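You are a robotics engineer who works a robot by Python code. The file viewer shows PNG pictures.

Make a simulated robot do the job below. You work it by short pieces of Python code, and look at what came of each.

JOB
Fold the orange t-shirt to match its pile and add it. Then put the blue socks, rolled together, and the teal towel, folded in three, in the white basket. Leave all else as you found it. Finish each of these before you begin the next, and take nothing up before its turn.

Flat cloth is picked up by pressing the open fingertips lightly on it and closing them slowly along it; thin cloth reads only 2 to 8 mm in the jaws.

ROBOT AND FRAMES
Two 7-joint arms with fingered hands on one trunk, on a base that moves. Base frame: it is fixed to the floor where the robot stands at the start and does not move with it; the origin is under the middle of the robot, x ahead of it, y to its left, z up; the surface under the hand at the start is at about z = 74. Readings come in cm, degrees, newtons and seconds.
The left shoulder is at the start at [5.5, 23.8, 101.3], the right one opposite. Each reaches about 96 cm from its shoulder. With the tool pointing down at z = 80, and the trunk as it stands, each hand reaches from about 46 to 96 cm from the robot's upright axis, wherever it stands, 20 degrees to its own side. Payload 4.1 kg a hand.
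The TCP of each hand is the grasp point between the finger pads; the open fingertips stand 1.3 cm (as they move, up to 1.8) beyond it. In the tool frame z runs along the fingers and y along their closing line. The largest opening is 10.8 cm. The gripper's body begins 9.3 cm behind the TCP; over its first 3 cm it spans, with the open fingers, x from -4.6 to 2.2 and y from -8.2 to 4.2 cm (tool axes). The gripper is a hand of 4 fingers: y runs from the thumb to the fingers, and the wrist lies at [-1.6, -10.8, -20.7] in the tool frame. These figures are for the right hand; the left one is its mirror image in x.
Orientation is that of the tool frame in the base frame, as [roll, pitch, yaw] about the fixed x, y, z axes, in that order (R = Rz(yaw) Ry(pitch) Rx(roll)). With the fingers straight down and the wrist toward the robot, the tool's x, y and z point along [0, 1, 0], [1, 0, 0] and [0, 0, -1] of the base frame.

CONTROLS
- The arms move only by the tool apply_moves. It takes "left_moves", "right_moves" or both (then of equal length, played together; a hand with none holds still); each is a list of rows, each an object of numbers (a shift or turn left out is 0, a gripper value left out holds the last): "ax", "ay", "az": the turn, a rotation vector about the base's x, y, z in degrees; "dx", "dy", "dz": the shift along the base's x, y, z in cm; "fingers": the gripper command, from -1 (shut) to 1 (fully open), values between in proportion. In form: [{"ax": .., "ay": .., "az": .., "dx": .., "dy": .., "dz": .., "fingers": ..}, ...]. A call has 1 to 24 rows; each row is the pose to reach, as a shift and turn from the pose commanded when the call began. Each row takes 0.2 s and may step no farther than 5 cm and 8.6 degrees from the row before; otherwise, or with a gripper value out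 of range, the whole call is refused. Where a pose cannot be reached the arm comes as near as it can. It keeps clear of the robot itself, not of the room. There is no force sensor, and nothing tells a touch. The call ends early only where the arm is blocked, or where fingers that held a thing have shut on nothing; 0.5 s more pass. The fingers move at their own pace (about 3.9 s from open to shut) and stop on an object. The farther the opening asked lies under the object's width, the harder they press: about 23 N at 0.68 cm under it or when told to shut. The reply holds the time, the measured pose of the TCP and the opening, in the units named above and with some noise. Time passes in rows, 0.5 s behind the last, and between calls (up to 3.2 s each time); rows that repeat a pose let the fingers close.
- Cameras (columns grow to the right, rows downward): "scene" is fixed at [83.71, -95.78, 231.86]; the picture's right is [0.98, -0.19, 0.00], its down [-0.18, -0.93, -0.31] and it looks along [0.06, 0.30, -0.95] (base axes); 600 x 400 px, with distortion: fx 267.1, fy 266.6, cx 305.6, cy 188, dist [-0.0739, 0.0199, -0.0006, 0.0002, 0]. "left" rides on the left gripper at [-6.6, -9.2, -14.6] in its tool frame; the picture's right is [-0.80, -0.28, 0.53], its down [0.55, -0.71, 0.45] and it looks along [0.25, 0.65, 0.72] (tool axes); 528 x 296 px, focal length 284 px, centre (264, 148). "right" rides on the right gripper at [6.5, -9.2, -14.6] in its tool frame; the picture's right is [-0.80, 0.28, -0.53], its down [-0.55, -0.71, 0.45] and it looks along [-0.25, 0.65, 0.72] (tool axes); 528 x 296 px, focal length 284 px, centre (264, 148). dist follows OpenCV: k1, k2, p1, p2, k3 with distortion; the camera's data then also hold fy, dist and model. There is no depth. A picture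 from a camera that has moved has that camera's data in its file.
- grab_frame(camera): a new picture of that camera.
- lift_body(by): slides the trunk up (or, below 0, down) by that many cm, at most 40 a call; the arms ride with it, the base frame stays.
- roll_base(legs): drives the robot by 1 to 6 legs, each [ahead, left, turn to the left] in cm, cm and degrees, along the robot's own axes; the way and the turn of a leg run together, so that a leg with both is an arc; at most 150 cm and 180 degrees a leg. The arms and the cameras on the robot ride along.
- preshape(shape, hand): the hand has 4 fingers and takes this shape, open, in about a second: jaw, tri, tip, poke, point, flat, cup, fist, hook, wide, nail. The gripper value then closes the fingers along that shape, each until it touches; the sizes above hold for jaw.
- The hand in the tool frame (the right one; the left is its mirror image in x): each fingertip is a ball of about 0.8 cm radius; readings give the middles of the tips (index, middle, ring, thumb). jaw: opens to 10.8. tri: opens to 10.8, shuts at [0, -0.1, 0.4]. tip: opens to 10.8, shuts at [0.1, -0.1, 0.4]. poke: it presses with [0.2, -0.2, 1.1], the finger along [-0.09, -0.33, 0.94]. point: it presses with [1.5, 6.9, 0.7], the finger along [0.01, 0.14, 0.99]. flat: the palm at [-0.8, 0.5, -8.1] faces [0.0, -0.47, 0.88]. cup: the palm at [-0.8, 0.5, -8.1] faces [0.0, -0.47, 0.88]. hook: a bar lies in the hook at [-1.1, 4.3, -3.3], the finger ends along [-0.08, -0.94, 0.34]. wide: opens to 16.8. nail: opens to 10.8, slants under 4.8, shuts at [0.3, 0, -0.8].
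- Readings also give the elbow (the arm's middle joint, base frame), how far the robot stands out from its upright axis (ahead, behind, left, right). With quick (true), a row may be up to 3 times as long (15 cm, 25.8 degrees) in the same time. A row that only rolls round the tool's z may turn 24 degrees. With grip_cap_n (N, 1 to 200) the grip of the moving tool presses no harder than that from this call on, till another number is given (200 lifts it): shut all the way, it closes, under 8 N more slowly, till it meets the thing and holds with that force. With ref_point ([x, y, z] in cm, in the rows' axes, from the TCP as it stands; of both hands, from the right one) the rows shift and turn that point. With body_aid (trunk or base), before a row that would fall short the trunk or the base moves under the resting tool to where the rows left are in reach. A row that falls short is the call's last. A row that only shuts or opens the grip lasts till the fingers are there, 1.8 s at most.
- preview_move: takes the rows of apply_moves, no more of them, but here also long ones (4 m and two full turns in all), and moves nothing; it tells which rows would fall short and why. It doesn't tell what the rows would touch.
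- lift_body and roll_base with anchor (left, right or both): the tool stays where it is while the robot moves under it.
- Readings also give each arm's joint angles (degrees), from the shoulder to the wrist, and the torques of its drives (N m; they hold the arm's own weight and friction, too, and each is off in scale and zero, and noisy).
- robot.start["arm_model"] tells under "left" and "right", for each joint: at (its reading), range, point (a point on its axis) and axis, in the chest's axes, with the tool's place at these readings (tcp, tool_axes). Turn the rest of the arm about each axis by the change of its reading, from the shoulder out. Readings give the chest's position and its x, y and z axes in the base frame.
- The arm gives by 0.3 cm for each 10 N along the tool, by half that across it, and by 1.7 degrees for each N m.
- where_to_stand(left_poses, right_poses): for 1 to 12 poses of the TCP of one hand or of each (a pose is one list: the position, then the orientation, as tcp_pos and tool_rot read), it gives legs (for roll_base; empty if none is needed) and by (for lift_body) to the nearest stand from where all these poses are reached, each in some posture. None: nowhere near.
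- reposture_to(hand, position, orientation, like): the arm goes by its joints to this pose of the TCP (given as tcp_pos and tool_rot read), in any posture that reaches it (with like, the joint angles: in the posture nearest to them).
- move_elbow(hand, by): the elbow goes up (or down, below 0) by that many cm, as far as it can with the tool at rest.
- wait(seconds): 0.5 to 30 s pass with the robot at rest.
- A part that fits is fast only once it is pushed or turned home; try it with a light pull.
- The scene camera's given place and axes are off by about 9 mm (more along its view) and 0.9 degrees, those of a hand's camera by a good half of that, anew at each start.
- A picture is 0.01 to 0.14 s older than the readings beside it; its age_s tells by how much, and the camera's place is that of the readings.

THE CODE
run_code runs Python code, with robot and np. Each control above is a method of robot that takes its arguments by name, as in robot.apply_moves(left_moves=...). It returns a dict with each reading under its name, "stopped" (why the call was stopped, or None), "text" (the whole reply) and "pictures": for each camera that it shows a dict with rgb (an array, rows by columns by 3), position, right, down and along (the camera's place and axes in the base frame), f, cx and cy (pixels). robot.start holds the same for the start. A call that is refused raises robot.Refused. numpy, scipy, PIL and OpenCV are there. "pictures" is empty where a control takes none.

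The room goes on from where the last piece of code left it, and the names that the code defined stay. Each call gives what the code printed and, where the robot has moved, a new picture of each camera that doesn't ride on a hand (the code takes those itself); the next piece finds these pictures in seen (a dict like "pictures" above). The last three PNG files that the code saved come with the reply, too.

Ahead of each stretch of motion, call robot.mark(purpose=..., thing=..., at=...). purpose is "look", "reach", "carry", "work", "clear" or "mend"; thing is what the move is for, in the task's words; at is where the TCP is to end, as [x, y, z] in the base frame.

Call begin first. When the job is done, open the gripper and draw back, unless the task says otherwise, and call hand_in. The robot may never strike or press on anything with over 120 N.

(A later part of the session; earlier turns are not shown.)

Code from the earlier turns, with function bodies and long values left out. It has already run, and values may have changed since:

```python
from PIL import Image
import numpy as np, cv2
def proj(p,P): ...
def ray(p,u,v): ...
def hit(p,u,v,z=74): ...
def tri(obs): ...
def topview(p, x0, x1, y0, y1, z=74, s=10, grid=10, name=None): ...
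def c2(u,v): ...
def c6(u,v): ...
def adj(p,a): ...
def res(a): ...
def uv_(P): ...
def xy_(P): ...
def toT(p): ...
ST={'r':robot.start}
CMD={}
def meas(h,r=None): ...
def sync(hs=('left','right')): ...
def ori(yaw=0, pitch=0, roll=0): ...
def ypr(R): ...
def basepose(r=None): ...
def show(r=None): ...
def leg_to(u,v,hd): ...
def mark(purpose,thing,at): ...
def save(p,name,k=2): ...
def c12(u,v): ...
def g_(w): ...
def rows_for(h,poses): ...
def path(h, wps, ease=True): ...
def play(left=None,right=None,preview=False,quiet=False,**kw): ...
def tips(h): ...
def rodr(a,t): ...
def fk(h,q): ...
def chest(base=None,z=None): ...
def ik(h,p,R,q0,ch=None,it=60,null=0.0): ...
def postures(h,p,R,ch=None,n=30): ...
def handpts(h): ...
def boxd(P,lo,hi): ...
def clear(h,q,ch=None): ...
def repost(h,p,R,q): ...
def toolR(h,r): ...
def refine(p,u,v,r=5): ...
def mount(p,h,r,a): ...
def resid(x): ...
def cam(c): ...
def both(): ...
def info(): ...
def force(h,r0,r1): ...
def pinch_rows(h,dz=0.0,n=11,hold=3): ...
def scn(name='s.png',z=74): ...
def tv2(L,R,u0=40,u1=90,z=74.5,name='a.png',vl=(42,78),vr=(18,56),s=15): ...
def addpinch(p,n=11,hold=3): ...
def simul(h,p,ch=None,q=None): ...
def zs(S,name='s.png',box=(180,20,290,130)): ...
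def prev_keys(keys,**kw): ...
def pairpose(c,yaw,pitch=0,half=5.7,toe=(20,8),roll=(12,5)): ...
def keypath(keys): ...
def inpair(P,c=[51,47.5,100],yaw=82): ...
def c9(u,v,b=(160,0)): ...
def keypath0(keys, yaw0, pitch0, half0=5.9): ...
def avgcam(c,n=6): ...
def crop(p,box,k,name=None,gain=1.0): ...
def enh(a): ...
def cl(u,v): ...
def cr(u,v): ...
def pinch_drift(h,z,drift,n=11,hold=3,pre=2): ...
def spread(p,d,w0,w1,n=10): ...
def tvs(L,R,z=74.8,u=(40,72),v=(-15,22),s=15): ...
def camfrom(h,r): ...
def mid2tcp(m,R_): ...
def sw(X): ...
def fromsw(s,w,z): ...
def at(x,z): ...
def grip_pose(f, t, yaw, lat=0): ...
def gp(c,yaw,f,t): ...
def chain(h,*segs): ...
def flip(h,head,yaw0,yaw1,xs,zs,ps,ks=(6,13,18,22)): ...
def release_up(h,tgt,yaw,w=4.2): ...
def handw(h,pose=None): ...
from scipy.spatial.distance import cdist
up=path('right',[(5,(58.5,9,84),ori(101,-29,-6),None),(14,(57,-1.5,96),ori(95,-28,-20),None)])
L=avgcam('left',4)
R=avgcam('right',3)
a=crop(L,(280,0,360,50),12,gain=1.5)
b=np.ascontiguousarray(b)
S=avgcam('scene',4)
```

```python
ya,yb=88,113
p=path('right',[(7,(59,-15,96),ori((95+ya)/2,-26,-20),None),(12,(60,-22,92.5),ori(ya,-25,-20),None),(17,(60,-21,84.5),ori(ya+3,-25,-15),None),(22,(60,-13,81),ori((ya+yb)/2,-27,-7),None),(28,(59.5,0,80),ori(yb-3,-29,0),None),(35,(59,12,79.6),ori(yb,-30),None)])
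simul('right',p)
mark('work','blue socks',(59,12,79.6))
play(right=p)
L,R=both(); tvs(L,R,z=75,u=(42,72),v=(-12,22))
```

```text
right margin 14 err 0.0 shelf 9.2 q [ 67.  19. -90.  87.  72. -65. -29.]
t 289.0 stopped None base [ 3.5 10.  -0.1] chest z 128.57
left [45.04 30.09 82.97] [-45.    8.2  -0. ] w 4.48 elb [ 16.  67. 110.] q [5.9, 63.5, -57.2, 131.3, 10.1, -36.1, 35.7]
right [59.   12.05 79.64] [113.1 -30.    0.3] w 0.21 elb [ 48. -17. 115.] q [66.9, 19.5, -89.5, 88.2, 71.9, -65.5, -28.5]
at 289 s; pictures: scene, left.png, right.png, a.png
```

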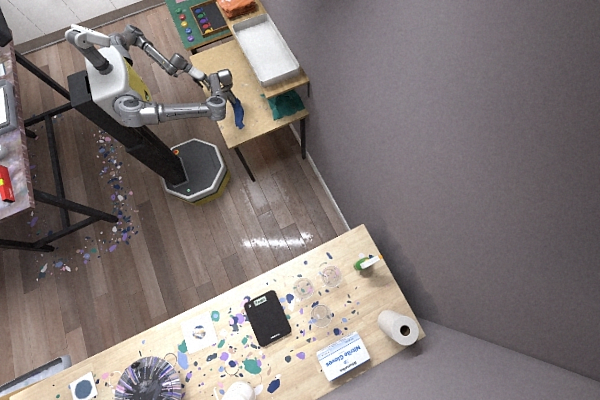

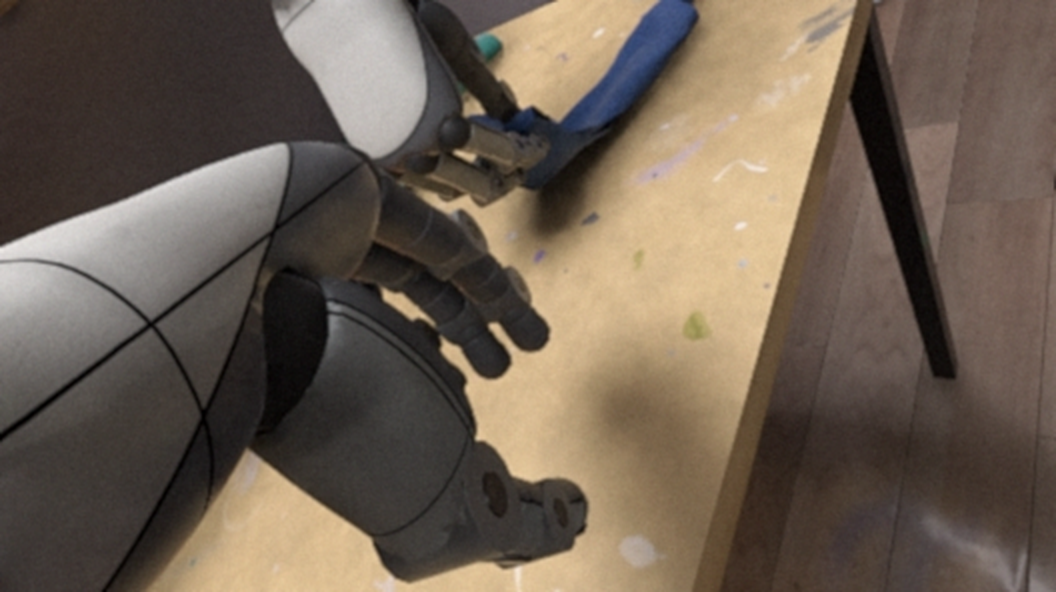

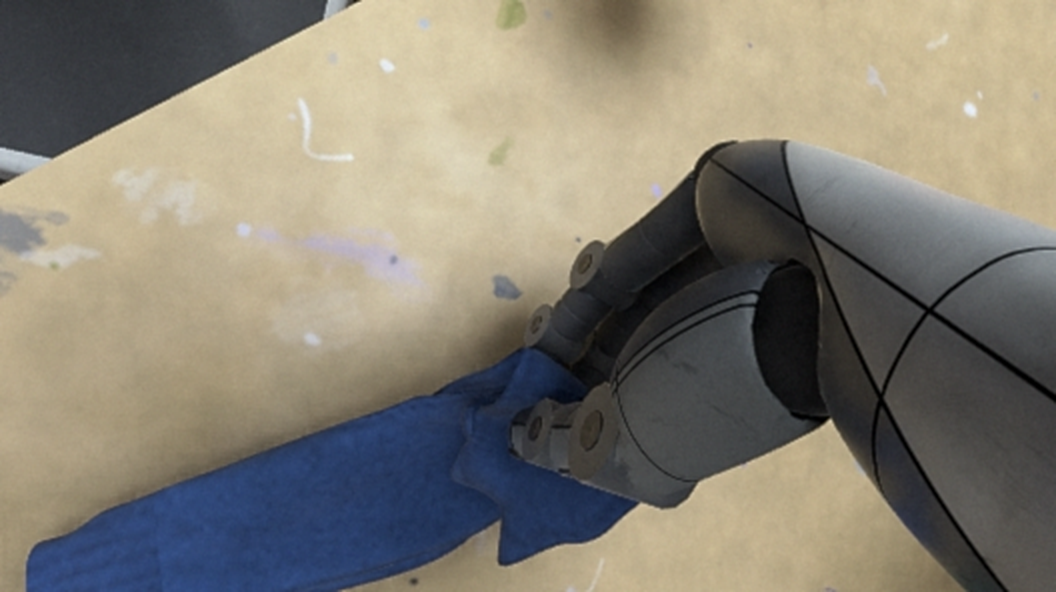

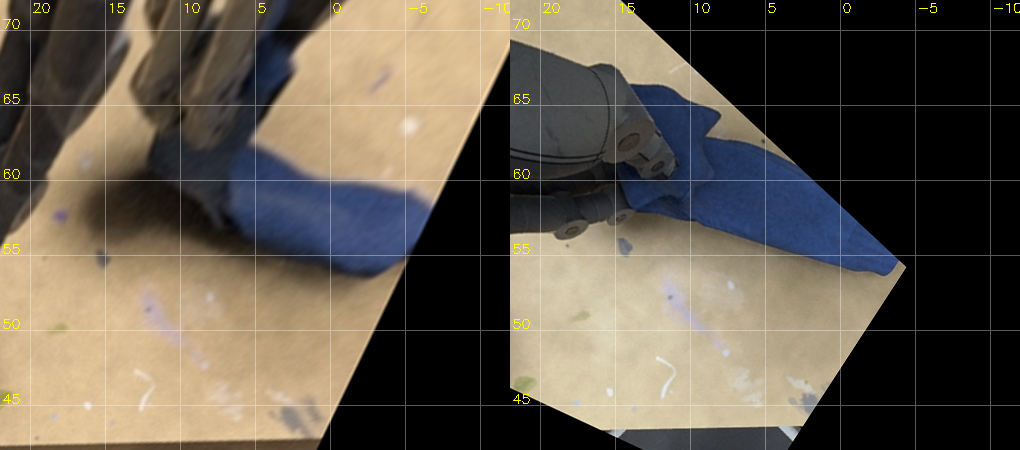

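```python
f=flip('right',-110,113,82,(0.6,2.0,3.5,4.6),(79.4,78.9,77.7,76.9),(-14,22,39,45)); simul('right',f)
mark('work','blue socks',f[-1][0])
play(right=f)
L,R=both(); tvs(L,R,z=75.5,u=(42,72),v=(-12,22))
```

```text
right margin 38 err 0.0 shelf 8.3 q [ 23.  30. -40.  79. 126. -48. -96.]
t 293.9 stopped None base [ 3.5 10.  -0.1] chest z 128.63
left [45.05 30.08 82.96] [-45.    8.2  -0. ] w 4.48 elb [ 16.  67. 110.] q [5.9, 63.5, -57.2, 131.1, 10.2, -35.8, 35.6]
right [57.47  7.67 76.9 ] [81.9 45.   0. ] w 0.27 elb [ 28. -30.  98.] q [22.8, 29.6, -39.4, 79.4, 125.6, -47.9, -95.7]
at 294 s; pictures: scene, left.png, right.png, a.png
```

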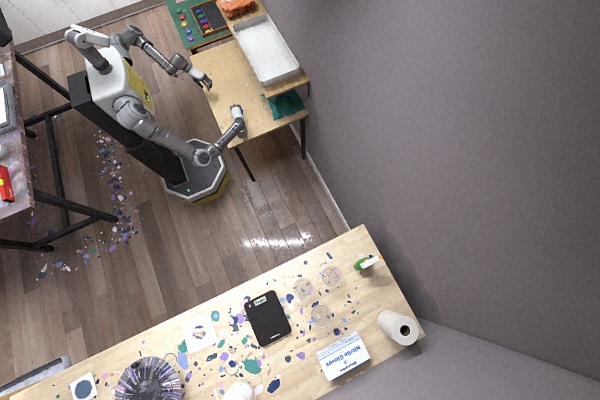

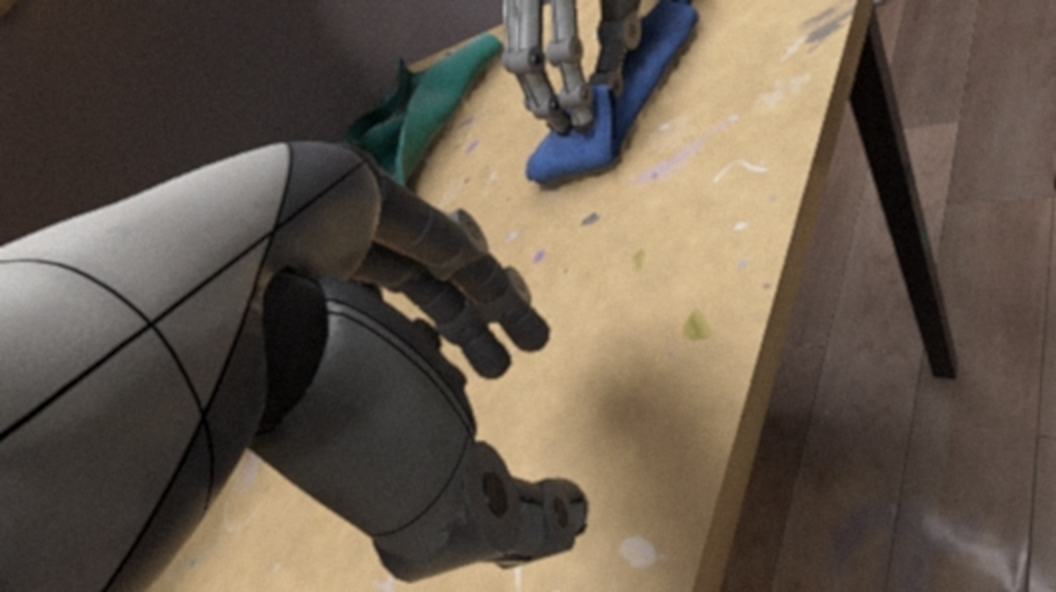

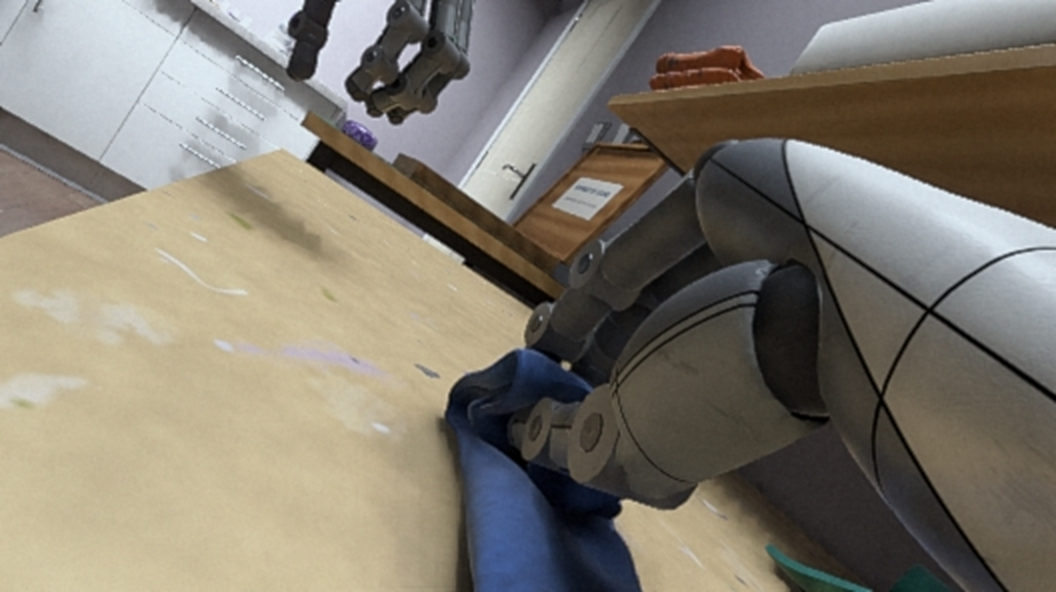

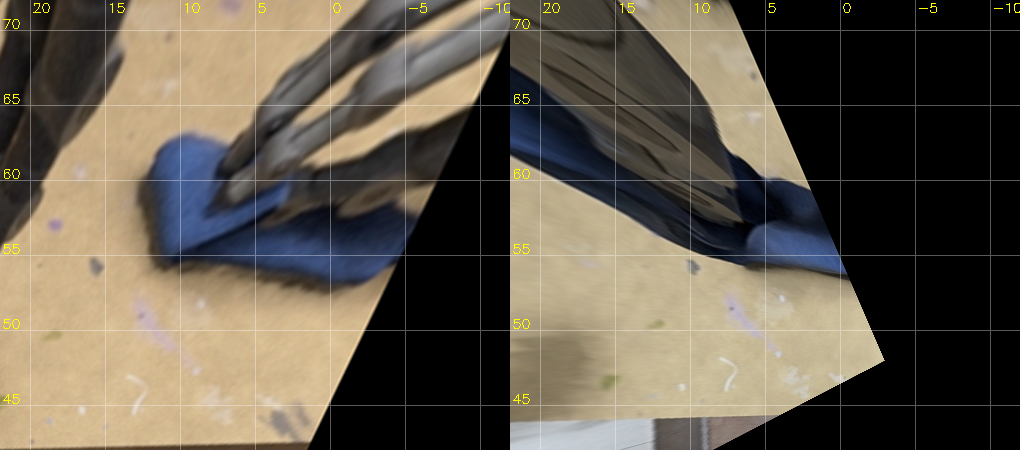

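```python
r_=release_up('right',(57.8,10.5,83),84); simul('right',r_)
mark('clear','blue socks',(57.8,10.5,83))
play(right=r_)
L,R=both(); tvs(L,R,z=76,u=(42,72),v=(-12,22))
```

```text
right margin 38 err 0.0 shelf 11.1 q [ 63.  32. -85. 101.  65. -53.   1.]
t 298.5 stopped None base [ 3.6 10.  -0.1] chest z 128.59
left [45.05 30.15 82.95] [-45.    8.2  -0. ] w 4.48 elb [ 16.  67. 110.] q [5.9, 63.5, -57.2, 131.3, 10.1, -36.0, 35.6]
right [57.82 10.55 82.97] [ 83.9 -15.3   0. ] w 4.22 elb [ 46. -26. 115.] q [62.2, 32.3, -84.7, 102.1, 64.3, -54.2, 0.9]
at 298 s; pictures: scene, left.png, right.png, a.png
```

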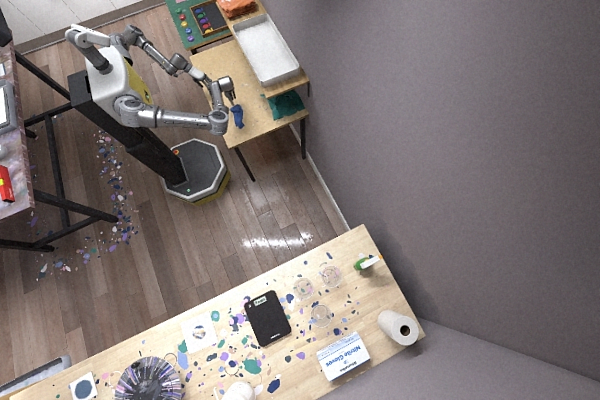

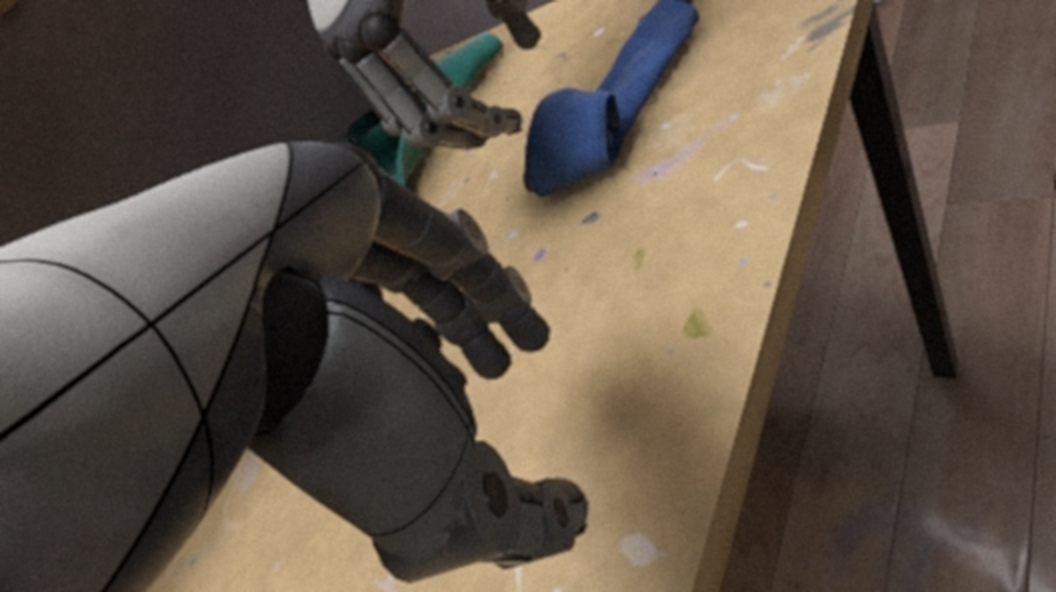

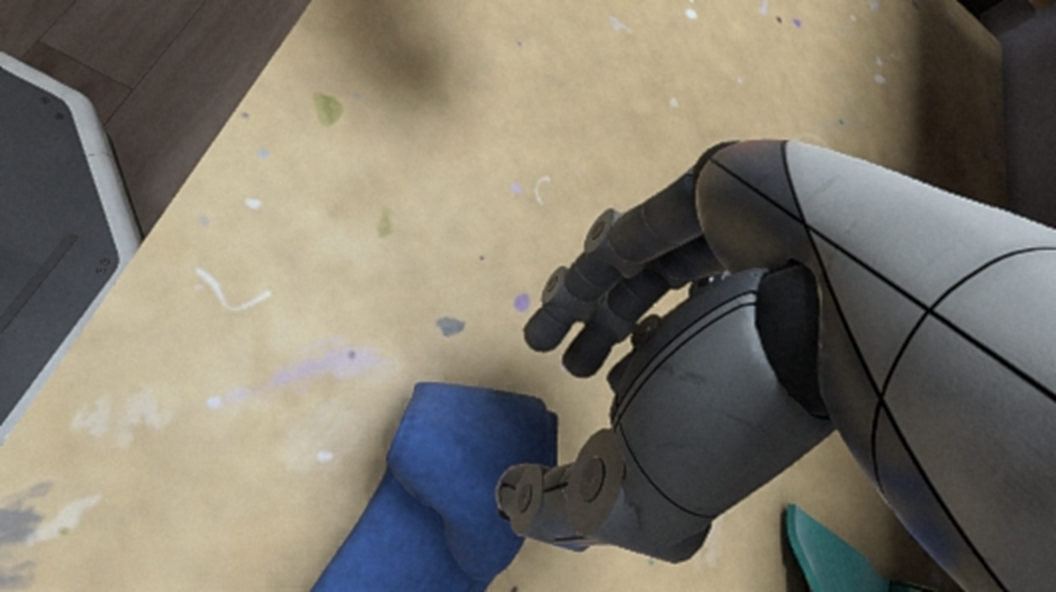

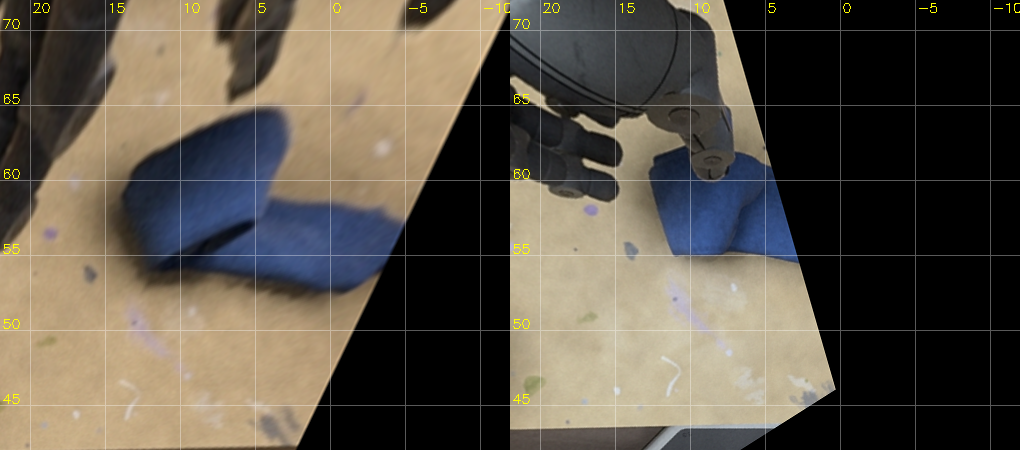

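```python
print(tri([(L,*c2(614,163)),(R,*c2(416,383))]))
print(tri([(L,*c2(540,195)),(R,*c2(545,400))]))
print(tri([(L,*c2(610,94)),(R,*c2(389,460))]))
print(tri([(L,*c2(527,185)),(R,*c2(556,415))]))
for px in ((416,383),(480,388),(545,400)): print(hit(R,*c2(*px),75.3).round(1))
print(hit(L,*c2(698,10),75.5),hit(L,*c2(662,0),75.5))
S=avgcam('scene',6); topview(S,40,75,-20,25,75.5,22,grid=5,name='s.png'); L=avgcam('left',4); crop(L,(245,0,365,110),8,'l.png',gain=1.7); _=0
```

```text
(array([54.91502084, 11.0843426 , 75.2793732 ]), array([0.22, 0.22]))
(array([60.88013975, 12.88001248, 75.00409022]), array([0.35, 0.35]))
(array([54.83172313,  7.70096777, 77.97934608]), array([0.01, 0.01]))
(array([61.5716187 , 12.41623405, 75.68005842]), array([0.11, 0.11]))
[55.1 11.2 75.3]
[57.9 12.2 75.3]
[61.1 13.  75.3]
[53.31689124 -2.68555311 75.5       ] [57.34081337 -5.68815298 75.5       ]
at 298 s; pictures: s.png, l.png
```

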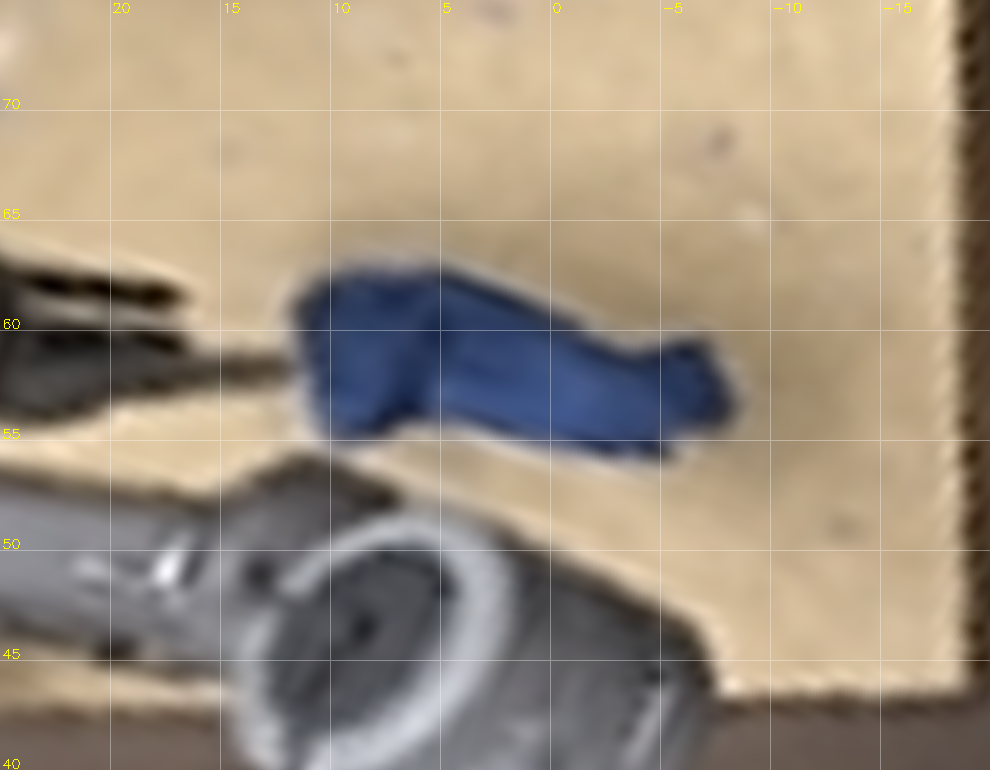

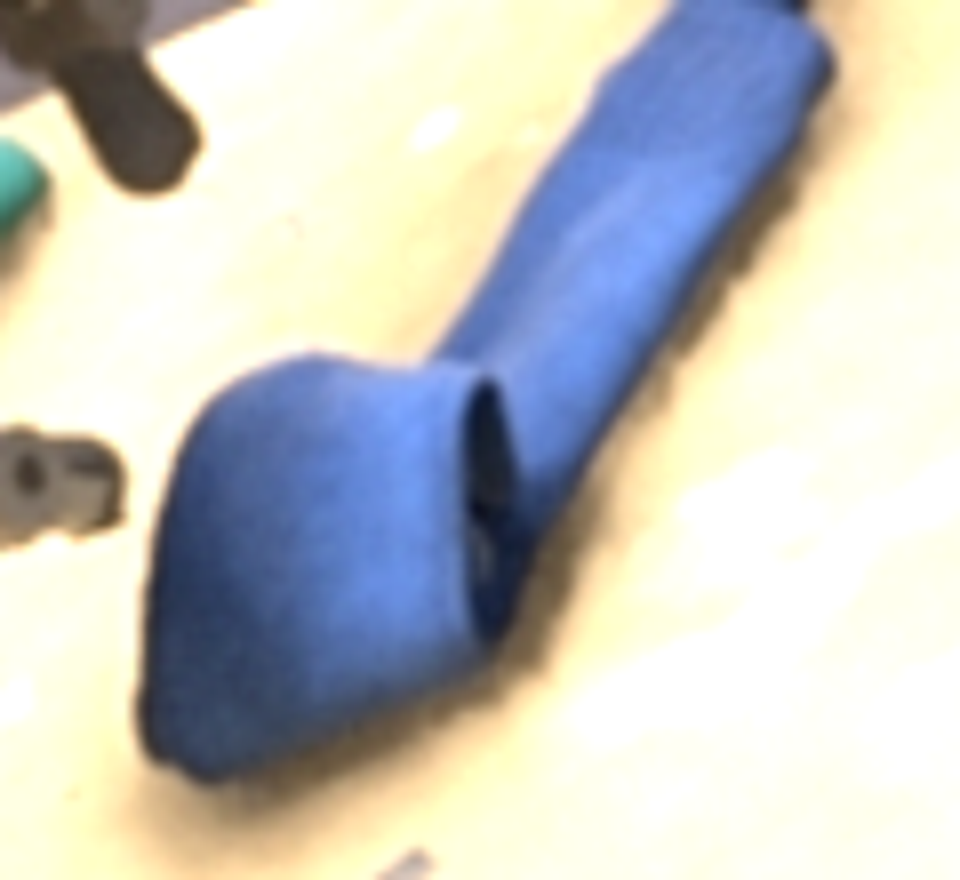

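```python
c=(58.2,12.2); yw=98
a0=gp(c,yw,(1.9,77.9),(-4.0,81.0)); a1=gp(c,yw,(1.3,75.0),(-4.5,78.2)); a2=gp(c,yw,(-1.5,75.0),(-4.1,77.3))
for a in (a0,a1,a2): print(a[0].round(2),ypr(a[1]),round(a[2],2))
g=chain('right',([(5,*a0),(10,*a1)],True),([(8,*a2)],False),([(5,None,None,0.0),(8,None,None,0.0)],False))
simul('right',g); print(min(cdist(handw('left'),handw('right',x)).min() for x in g))
mark('reach','blue socks',a2[0])
play(right=g,grip_cap_n=8); info()
L,R=both()
```

```text
[58.33 11.3  79.72] [ 98.  -27.7   0. ] 5.06
[58.4  10.76 76.86] [ 98.  -28.9   0. ] 5.02
[58.56  9.62 76.37] [ 98.  -41.5  -0. ] 1.87
right margin 37 err 0.0 shelf 10.1 q [ 68.  14. -97.  81.  69. -68. -11.]
6.677448499307565
t 305.0 stopped None base [ 3.5 10.  -0.1] chest z 128.55
left [45.03 30.1  82.97] [-45.    8.2  -0. ] w 4.48 elb [ 16.  67. 110.] q [5.9, 63.5, -57.2, 131.4, 10.2, -36.1, 35.7]
right [58.58  9.72 76.36] [ 97.8 -41.6  -0.1] w 0.68 elb [ 48. -13. 115.] q [68.5, 14.6, -97.7, 81.8, 69.0, -68.1, -10.2]
left tips [[-0.88, 2.94, 0.47], [0.99, 2.99, 0.4], [2.8, 2.99, 0.0], [0.29, -3.04, 0.29]] tipz [82.92 83.   83.4  82.25] err [ 0.03  0.1  -0.03] tq [9.02, 13.58, 7.56, 7.83, -1.27, 0.72, 0.07]
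right tips [[0.78, 1.12, 0.57], [-0.98, 1.13, 0.38], [-2.6, 0.56, 0.14], [0.08, -1.08, 0.3]] tipz [75.19 75.33 75.89 76.85] err [ 0.02  0.1  -0.01] tq [22.05, 3.84, 10.06, 1.46, -0.55, -0.26, -0.36]
at 305 s; pictures: scene, left.png, right.png
```

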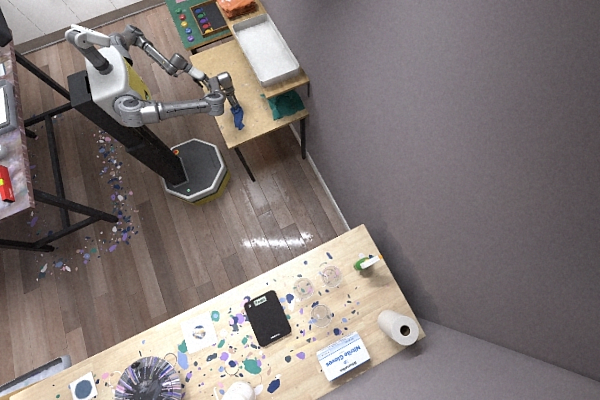

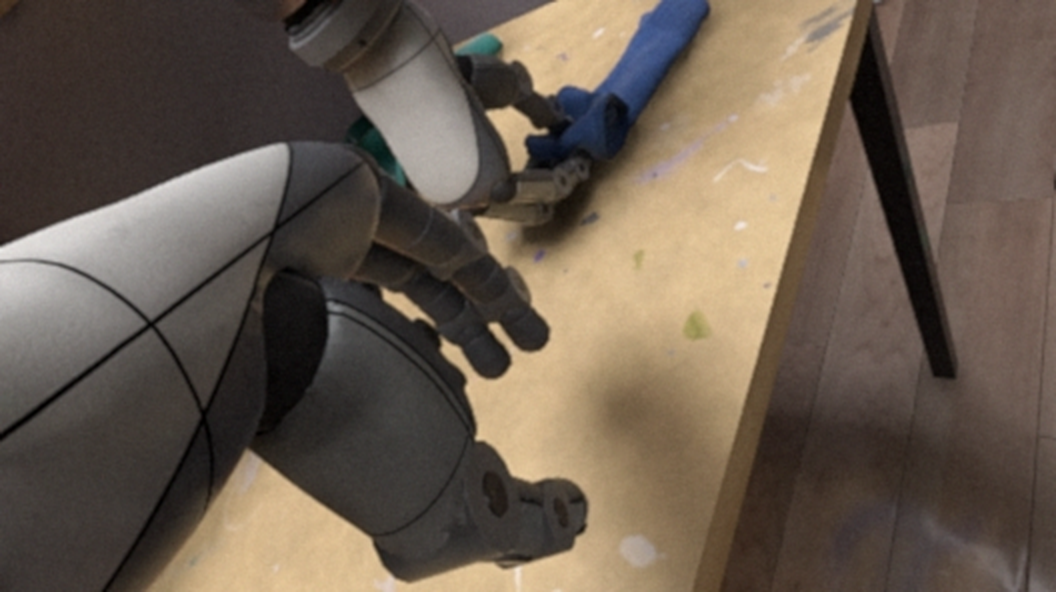

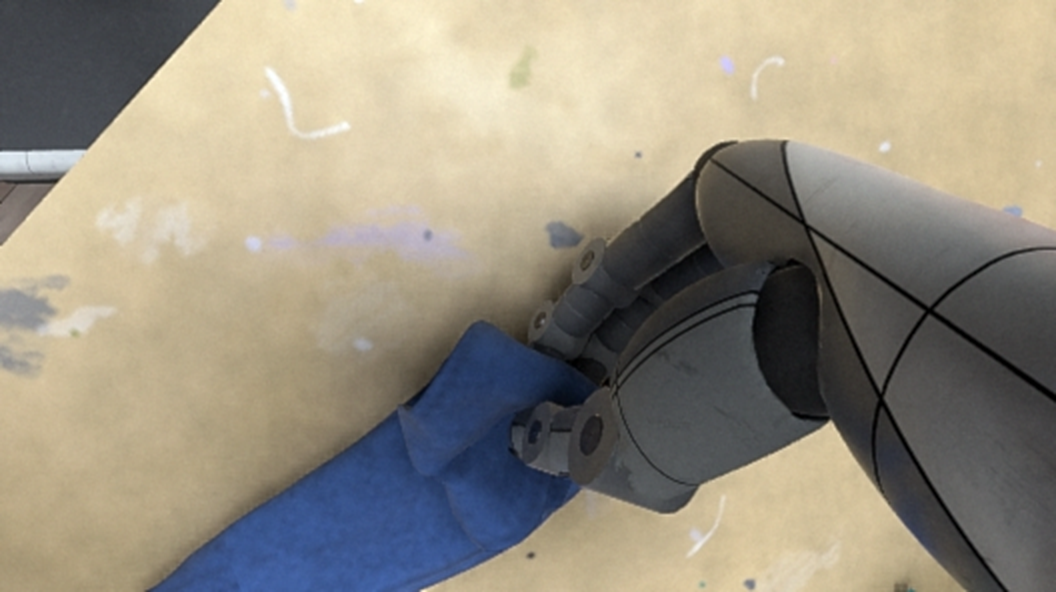

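```python
f=flip('right',-100,98,82,(1.5,4,5.8,7),(78.8,78.9,77.7,76.9),(-16,22,39,45)); q=simul('right',f)
mark('work','blue socks',f[-1][0])
play(right=f)
L,R=both(); tvs(L,R,z=75.5,u=(42,72),v=(-12,22))
```

```text
right margin 31 err 0.0 shelf 10.0 q [  23.   35.  -40.   77.  133.  -51. -100.]
t 309.9 stopped None base [ 3.5 10.  -0.1] chest z 128.65
left [45.03 30.05 82.98] [-45.    8.2  -0. ] w 4.48 elb [ 16.  67. 110.] q [5.9, 63.5, -57.2, 131.1, 10.2, -35.8, 35.6]
right [57.36  2.73 76.89] [82.  44.9  0. ] w 0.61 elb [ 28. -33. 100.] q [23.0, 34.6, -39.8, 77.9, 132.2, -51.1, -99.9]
at 310 s; pictures: scene, left.png, right.png, a.png
```

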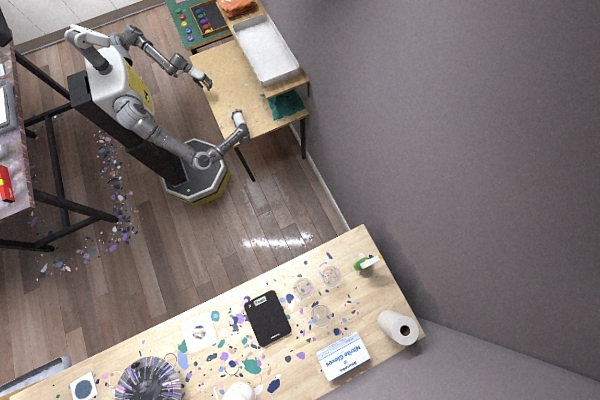

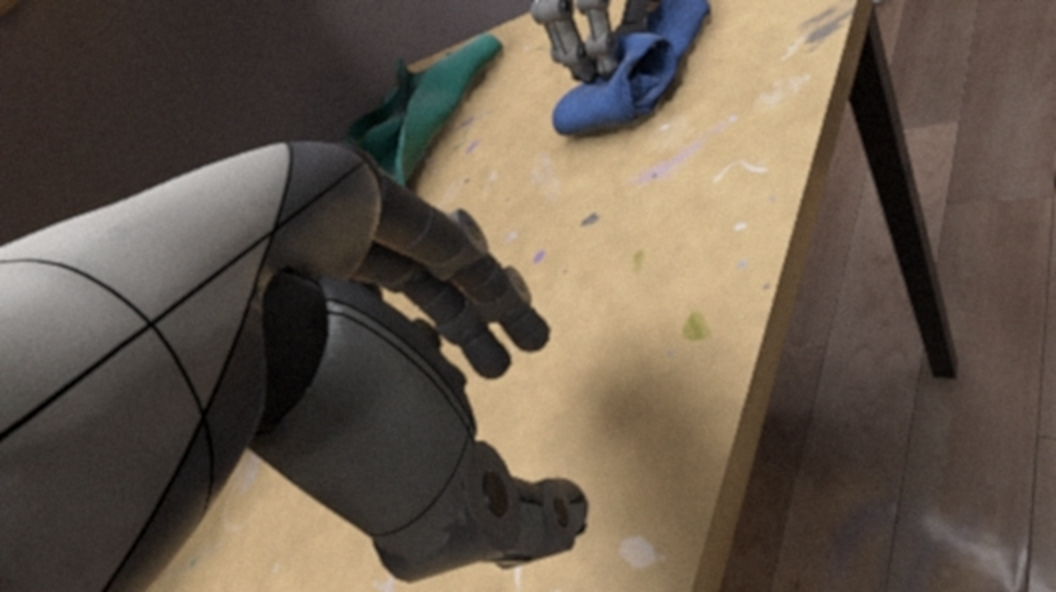

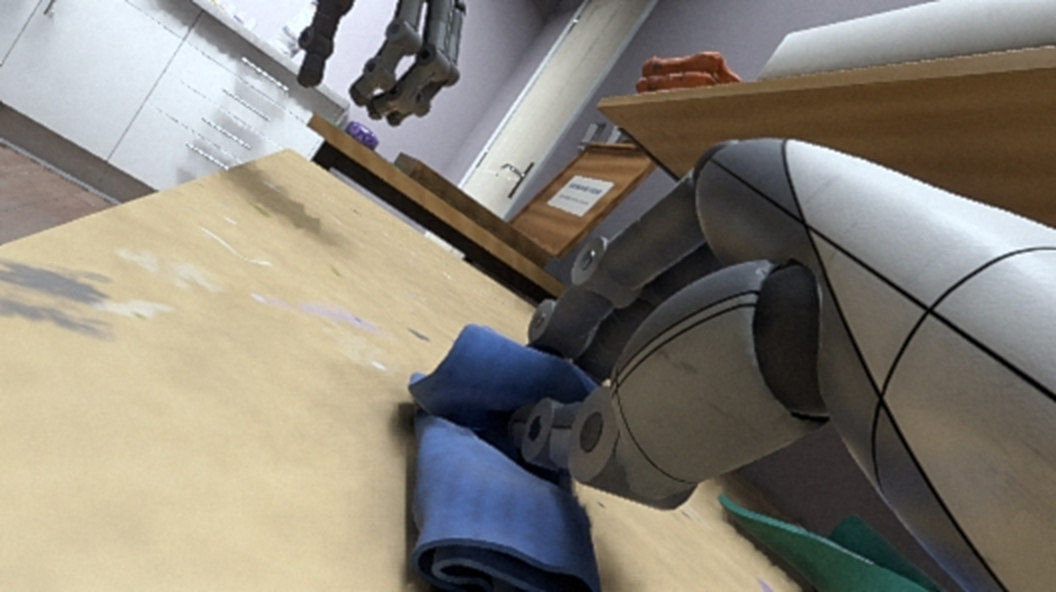

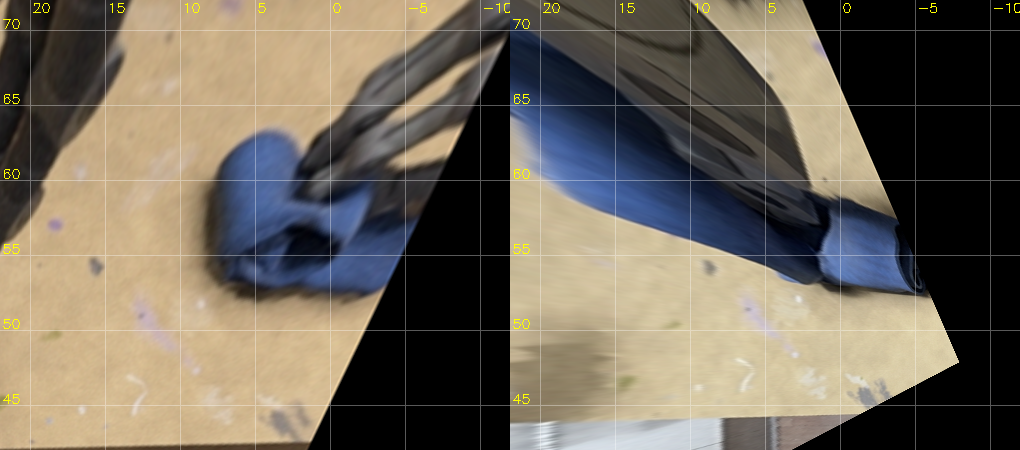

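```python
r_=release_up('right',(57.5,5.5,83),84); simul('right',r_)
mark('clear','blue socks',(57.5,5.5,83))
play(right=r_)
L,R=both(); tvs(L,R,z=76,u=(42,72),v=(-15,19))
```

```text
right margin 32 err 0.0 shelf 11.4 q [ 67.  39. -93. 106.  67. -46.   1.]
t 314.4 stopped None base [ 3.5 10.  -0.1] chest z 128.5
left [45.06 30.15 82.94] [-45.    8.2  -0. ] w 4.48 elb [ 16.  67. 110.] q [5.9, 63.6, -57.2, 131.4, 10.2, -36.0, 35.7]
right [57.54  5.56 83.02] [ 83.8 -15.3   0.2] w 4.16 elb [ 46. -29. 119.] q [66.0, 39.5, -91.6, 106.4, 66.6, -47.3, 1.4]
at 314 s; pictures: scene, left.png, right.png, a.png
```

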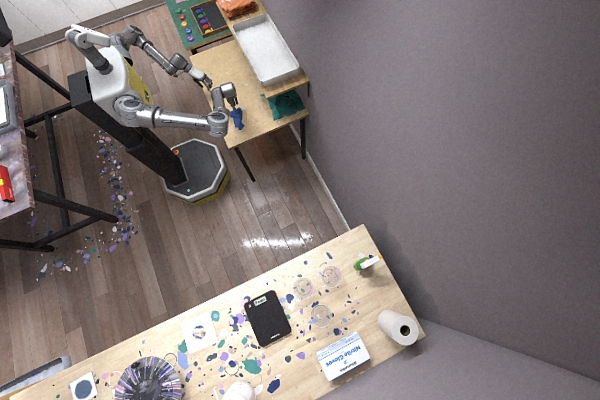

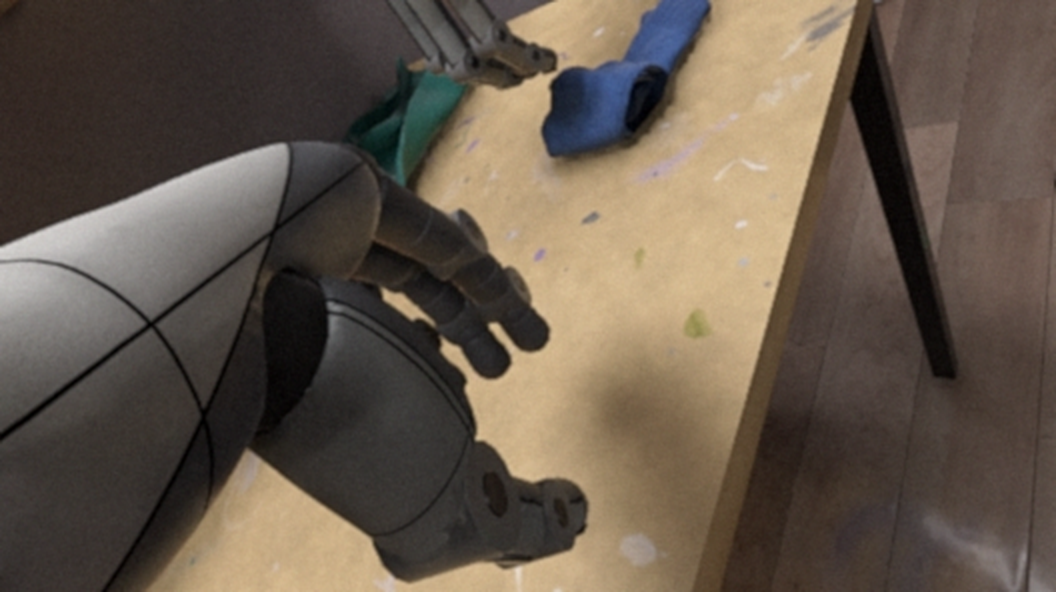

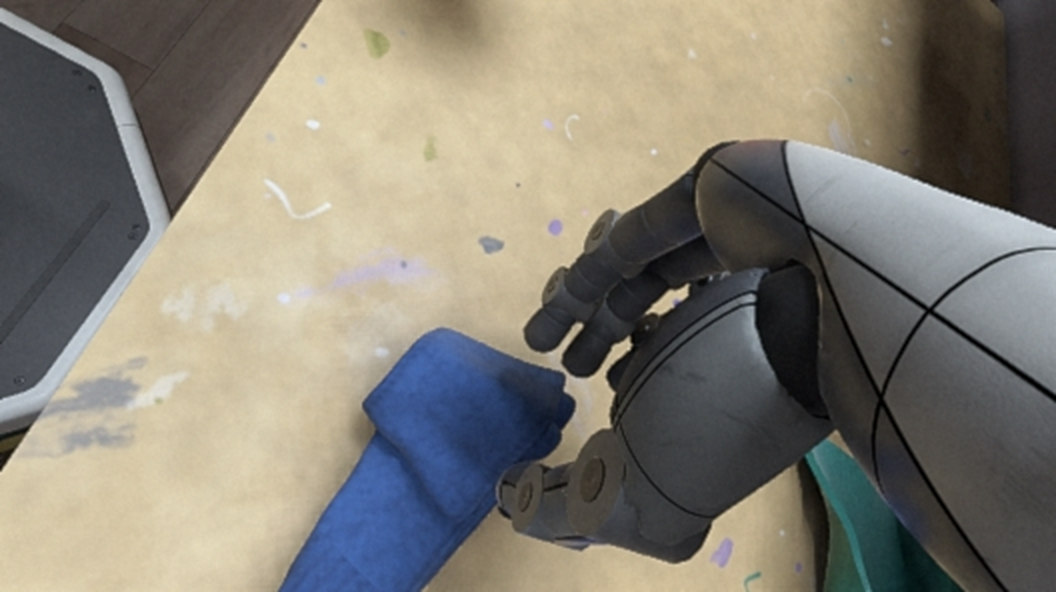

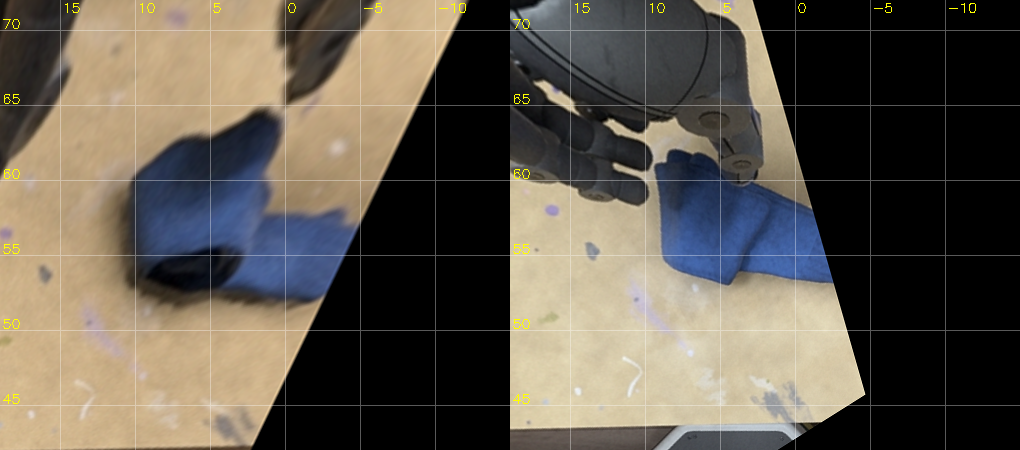

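```python
print(tri([(L,*c2(628,135)),(R,*c2(440,329))]))
print(tri([(L,*c2(550,156)),(R,*c2(563,374))]))
print(tri([(L,*c2(660,68)),(R,*c2(363,404))]))
for px in ((440,329),(500,352),(563,374)): print(hit(R,*c2(*px),75.5).round(1))
S=avgcam('scene',6); topview(S,40,75,-20,25,75.5,22,grid=5,name='s.png'); L=avgcam('left',4); crop(L,(255,0,375,90),8,'l.png',gain=1.7); crop(R,(130,150,310,296),5,'r.png',gain=1.5); _=0
```

```text
(array([54.67882061,  8.78618762, 75.37845234]), array([0.16, 0.16]))
(array([61.13164336,  9.49966834, 75.38835113]), array([0.11, 0.11]))
(array([53.06148795,  4.41012558, 76.61779408]), array([0.07, 0.07]))
[54.8  8.8 75.5]
[57.8  9.1 75.5]
[61.2  9.5 75.5]
at 314 s; pictures: s.png, l.png, r.png
```

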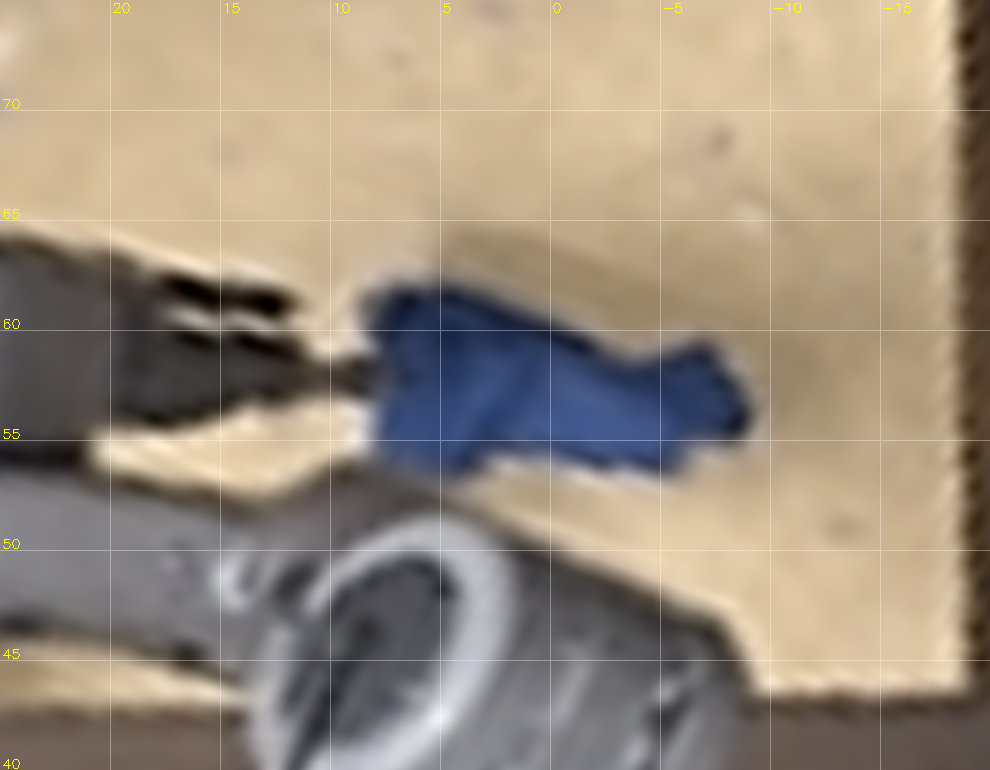

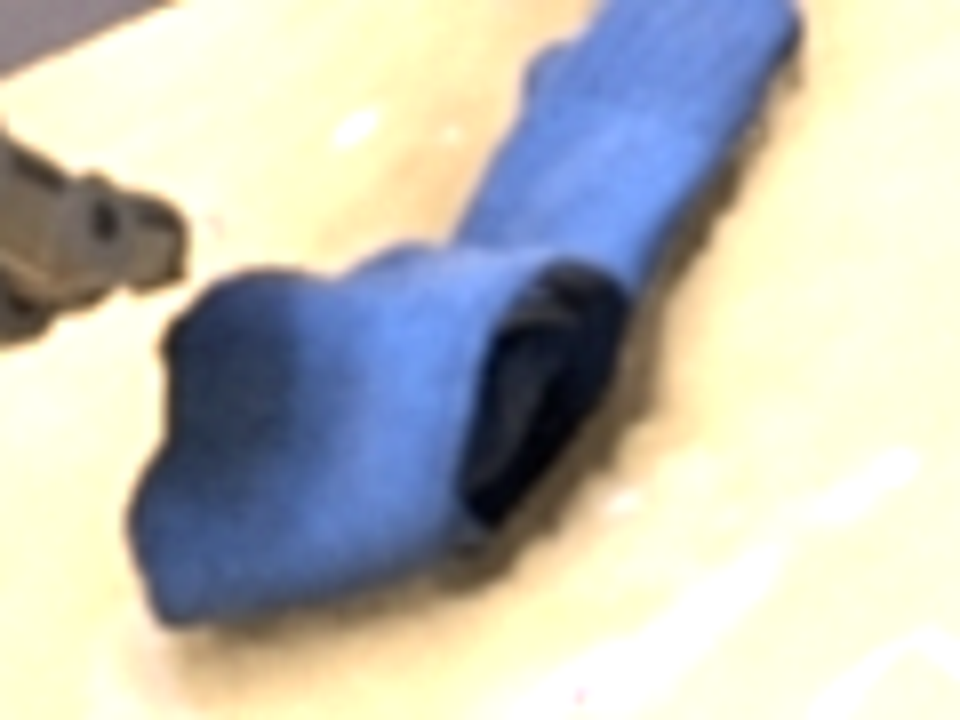

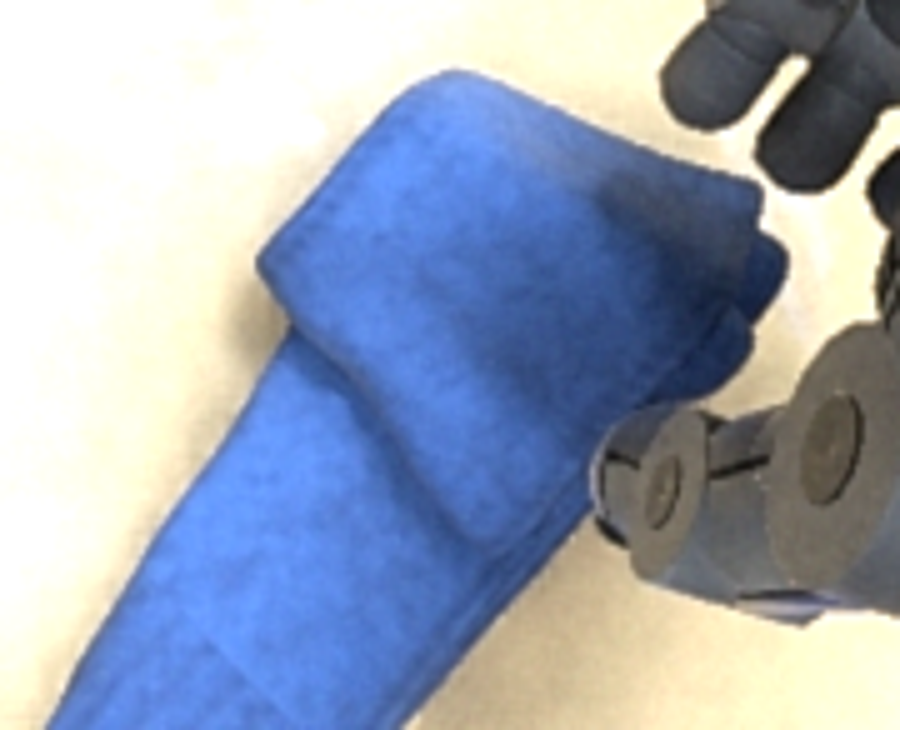

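```python
c=(57.6,9.1); yw=92
a0=gp(c,yw,(1.9,77.9),(-3.8,80.8)); a1=gp(c,yw,(1.3,75.0),(-4.1,78.0)); a2=gp(c,yw,(-1.5,74.95),(-3.8,77.2))
g=chain('right',([(5,*a0),(10,*a1)],True),([(8,*a2)],False),([(5,None,None,0.0),(8,None,None,0.0)],False))
q=simul('right',g)
sv=list(CMD['right']); CMD['right']=list(g[-1])
f=flip('right',-99,yw,82,(2.0,5.6,8.6,10.3),(78.9,79.3,77.9,76.9),(-16,22,39,45)); simul('right',f,q=q); CMD['right']=sv
mark('reach','blue socks',a2[0])
play(right=g,grip_cap_n=8); 
w=ST['r']['right_gripper_width']; print(w)
if w>0.2:
    mark('work','blue socks',f[-1][0]); play(right=f)
L,R=both(); tvs(L,R,z=75.5,u=(42,72),v=(-15,19))
```

```text
right margin 39 err 0.0 shelf 10.8 q [  71.   17. -103.   84.   72.  -66.   -3.]
right margin 24 err 0.0 shelf 11.1 q [  22.   41.  -41.   76.  140.  -56. -106.]
t 320.9 stopped None base [ 3.5 10.  -0.1] chest z 128.68
left [45.03 30.1  82.97] [-45.    8.2  -0. ] w 4.48 elb [ 16.  67. 110.] q [5.9, 63.4, -57.2, 131.2, 10.1, -35.9, 35.6]
right [57.69  6.73 76.32] [ 92.1 -44.3   0.1] w 1.04 elb [ 49. -14. 117.] q [71.2, 16.9, -103.0, 84.6, 71.8, -66.1, -2.6]
1.04
t 325.8 stopped None base [ 3.5 10.  -0.1] chest z 128.58
left [45.03 30.04 82.98] [-45.    8.2  -0. ] w 4.48 elb [ 16.  67. 110.] q [6.0, 63.6, -57.2, 131.2, 10.3, -35.9, 35.6]
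right [56.1  -3.57 76.94] [82.2 44.8 -0.1] w 0.87 elb [ 27. -37. 102.] q [21.8, 41.0, -40.0, 77.1, 139.1, -55.4, -104.8]
at 326 s; pictures: scene, left.png, right.png, a.png
```

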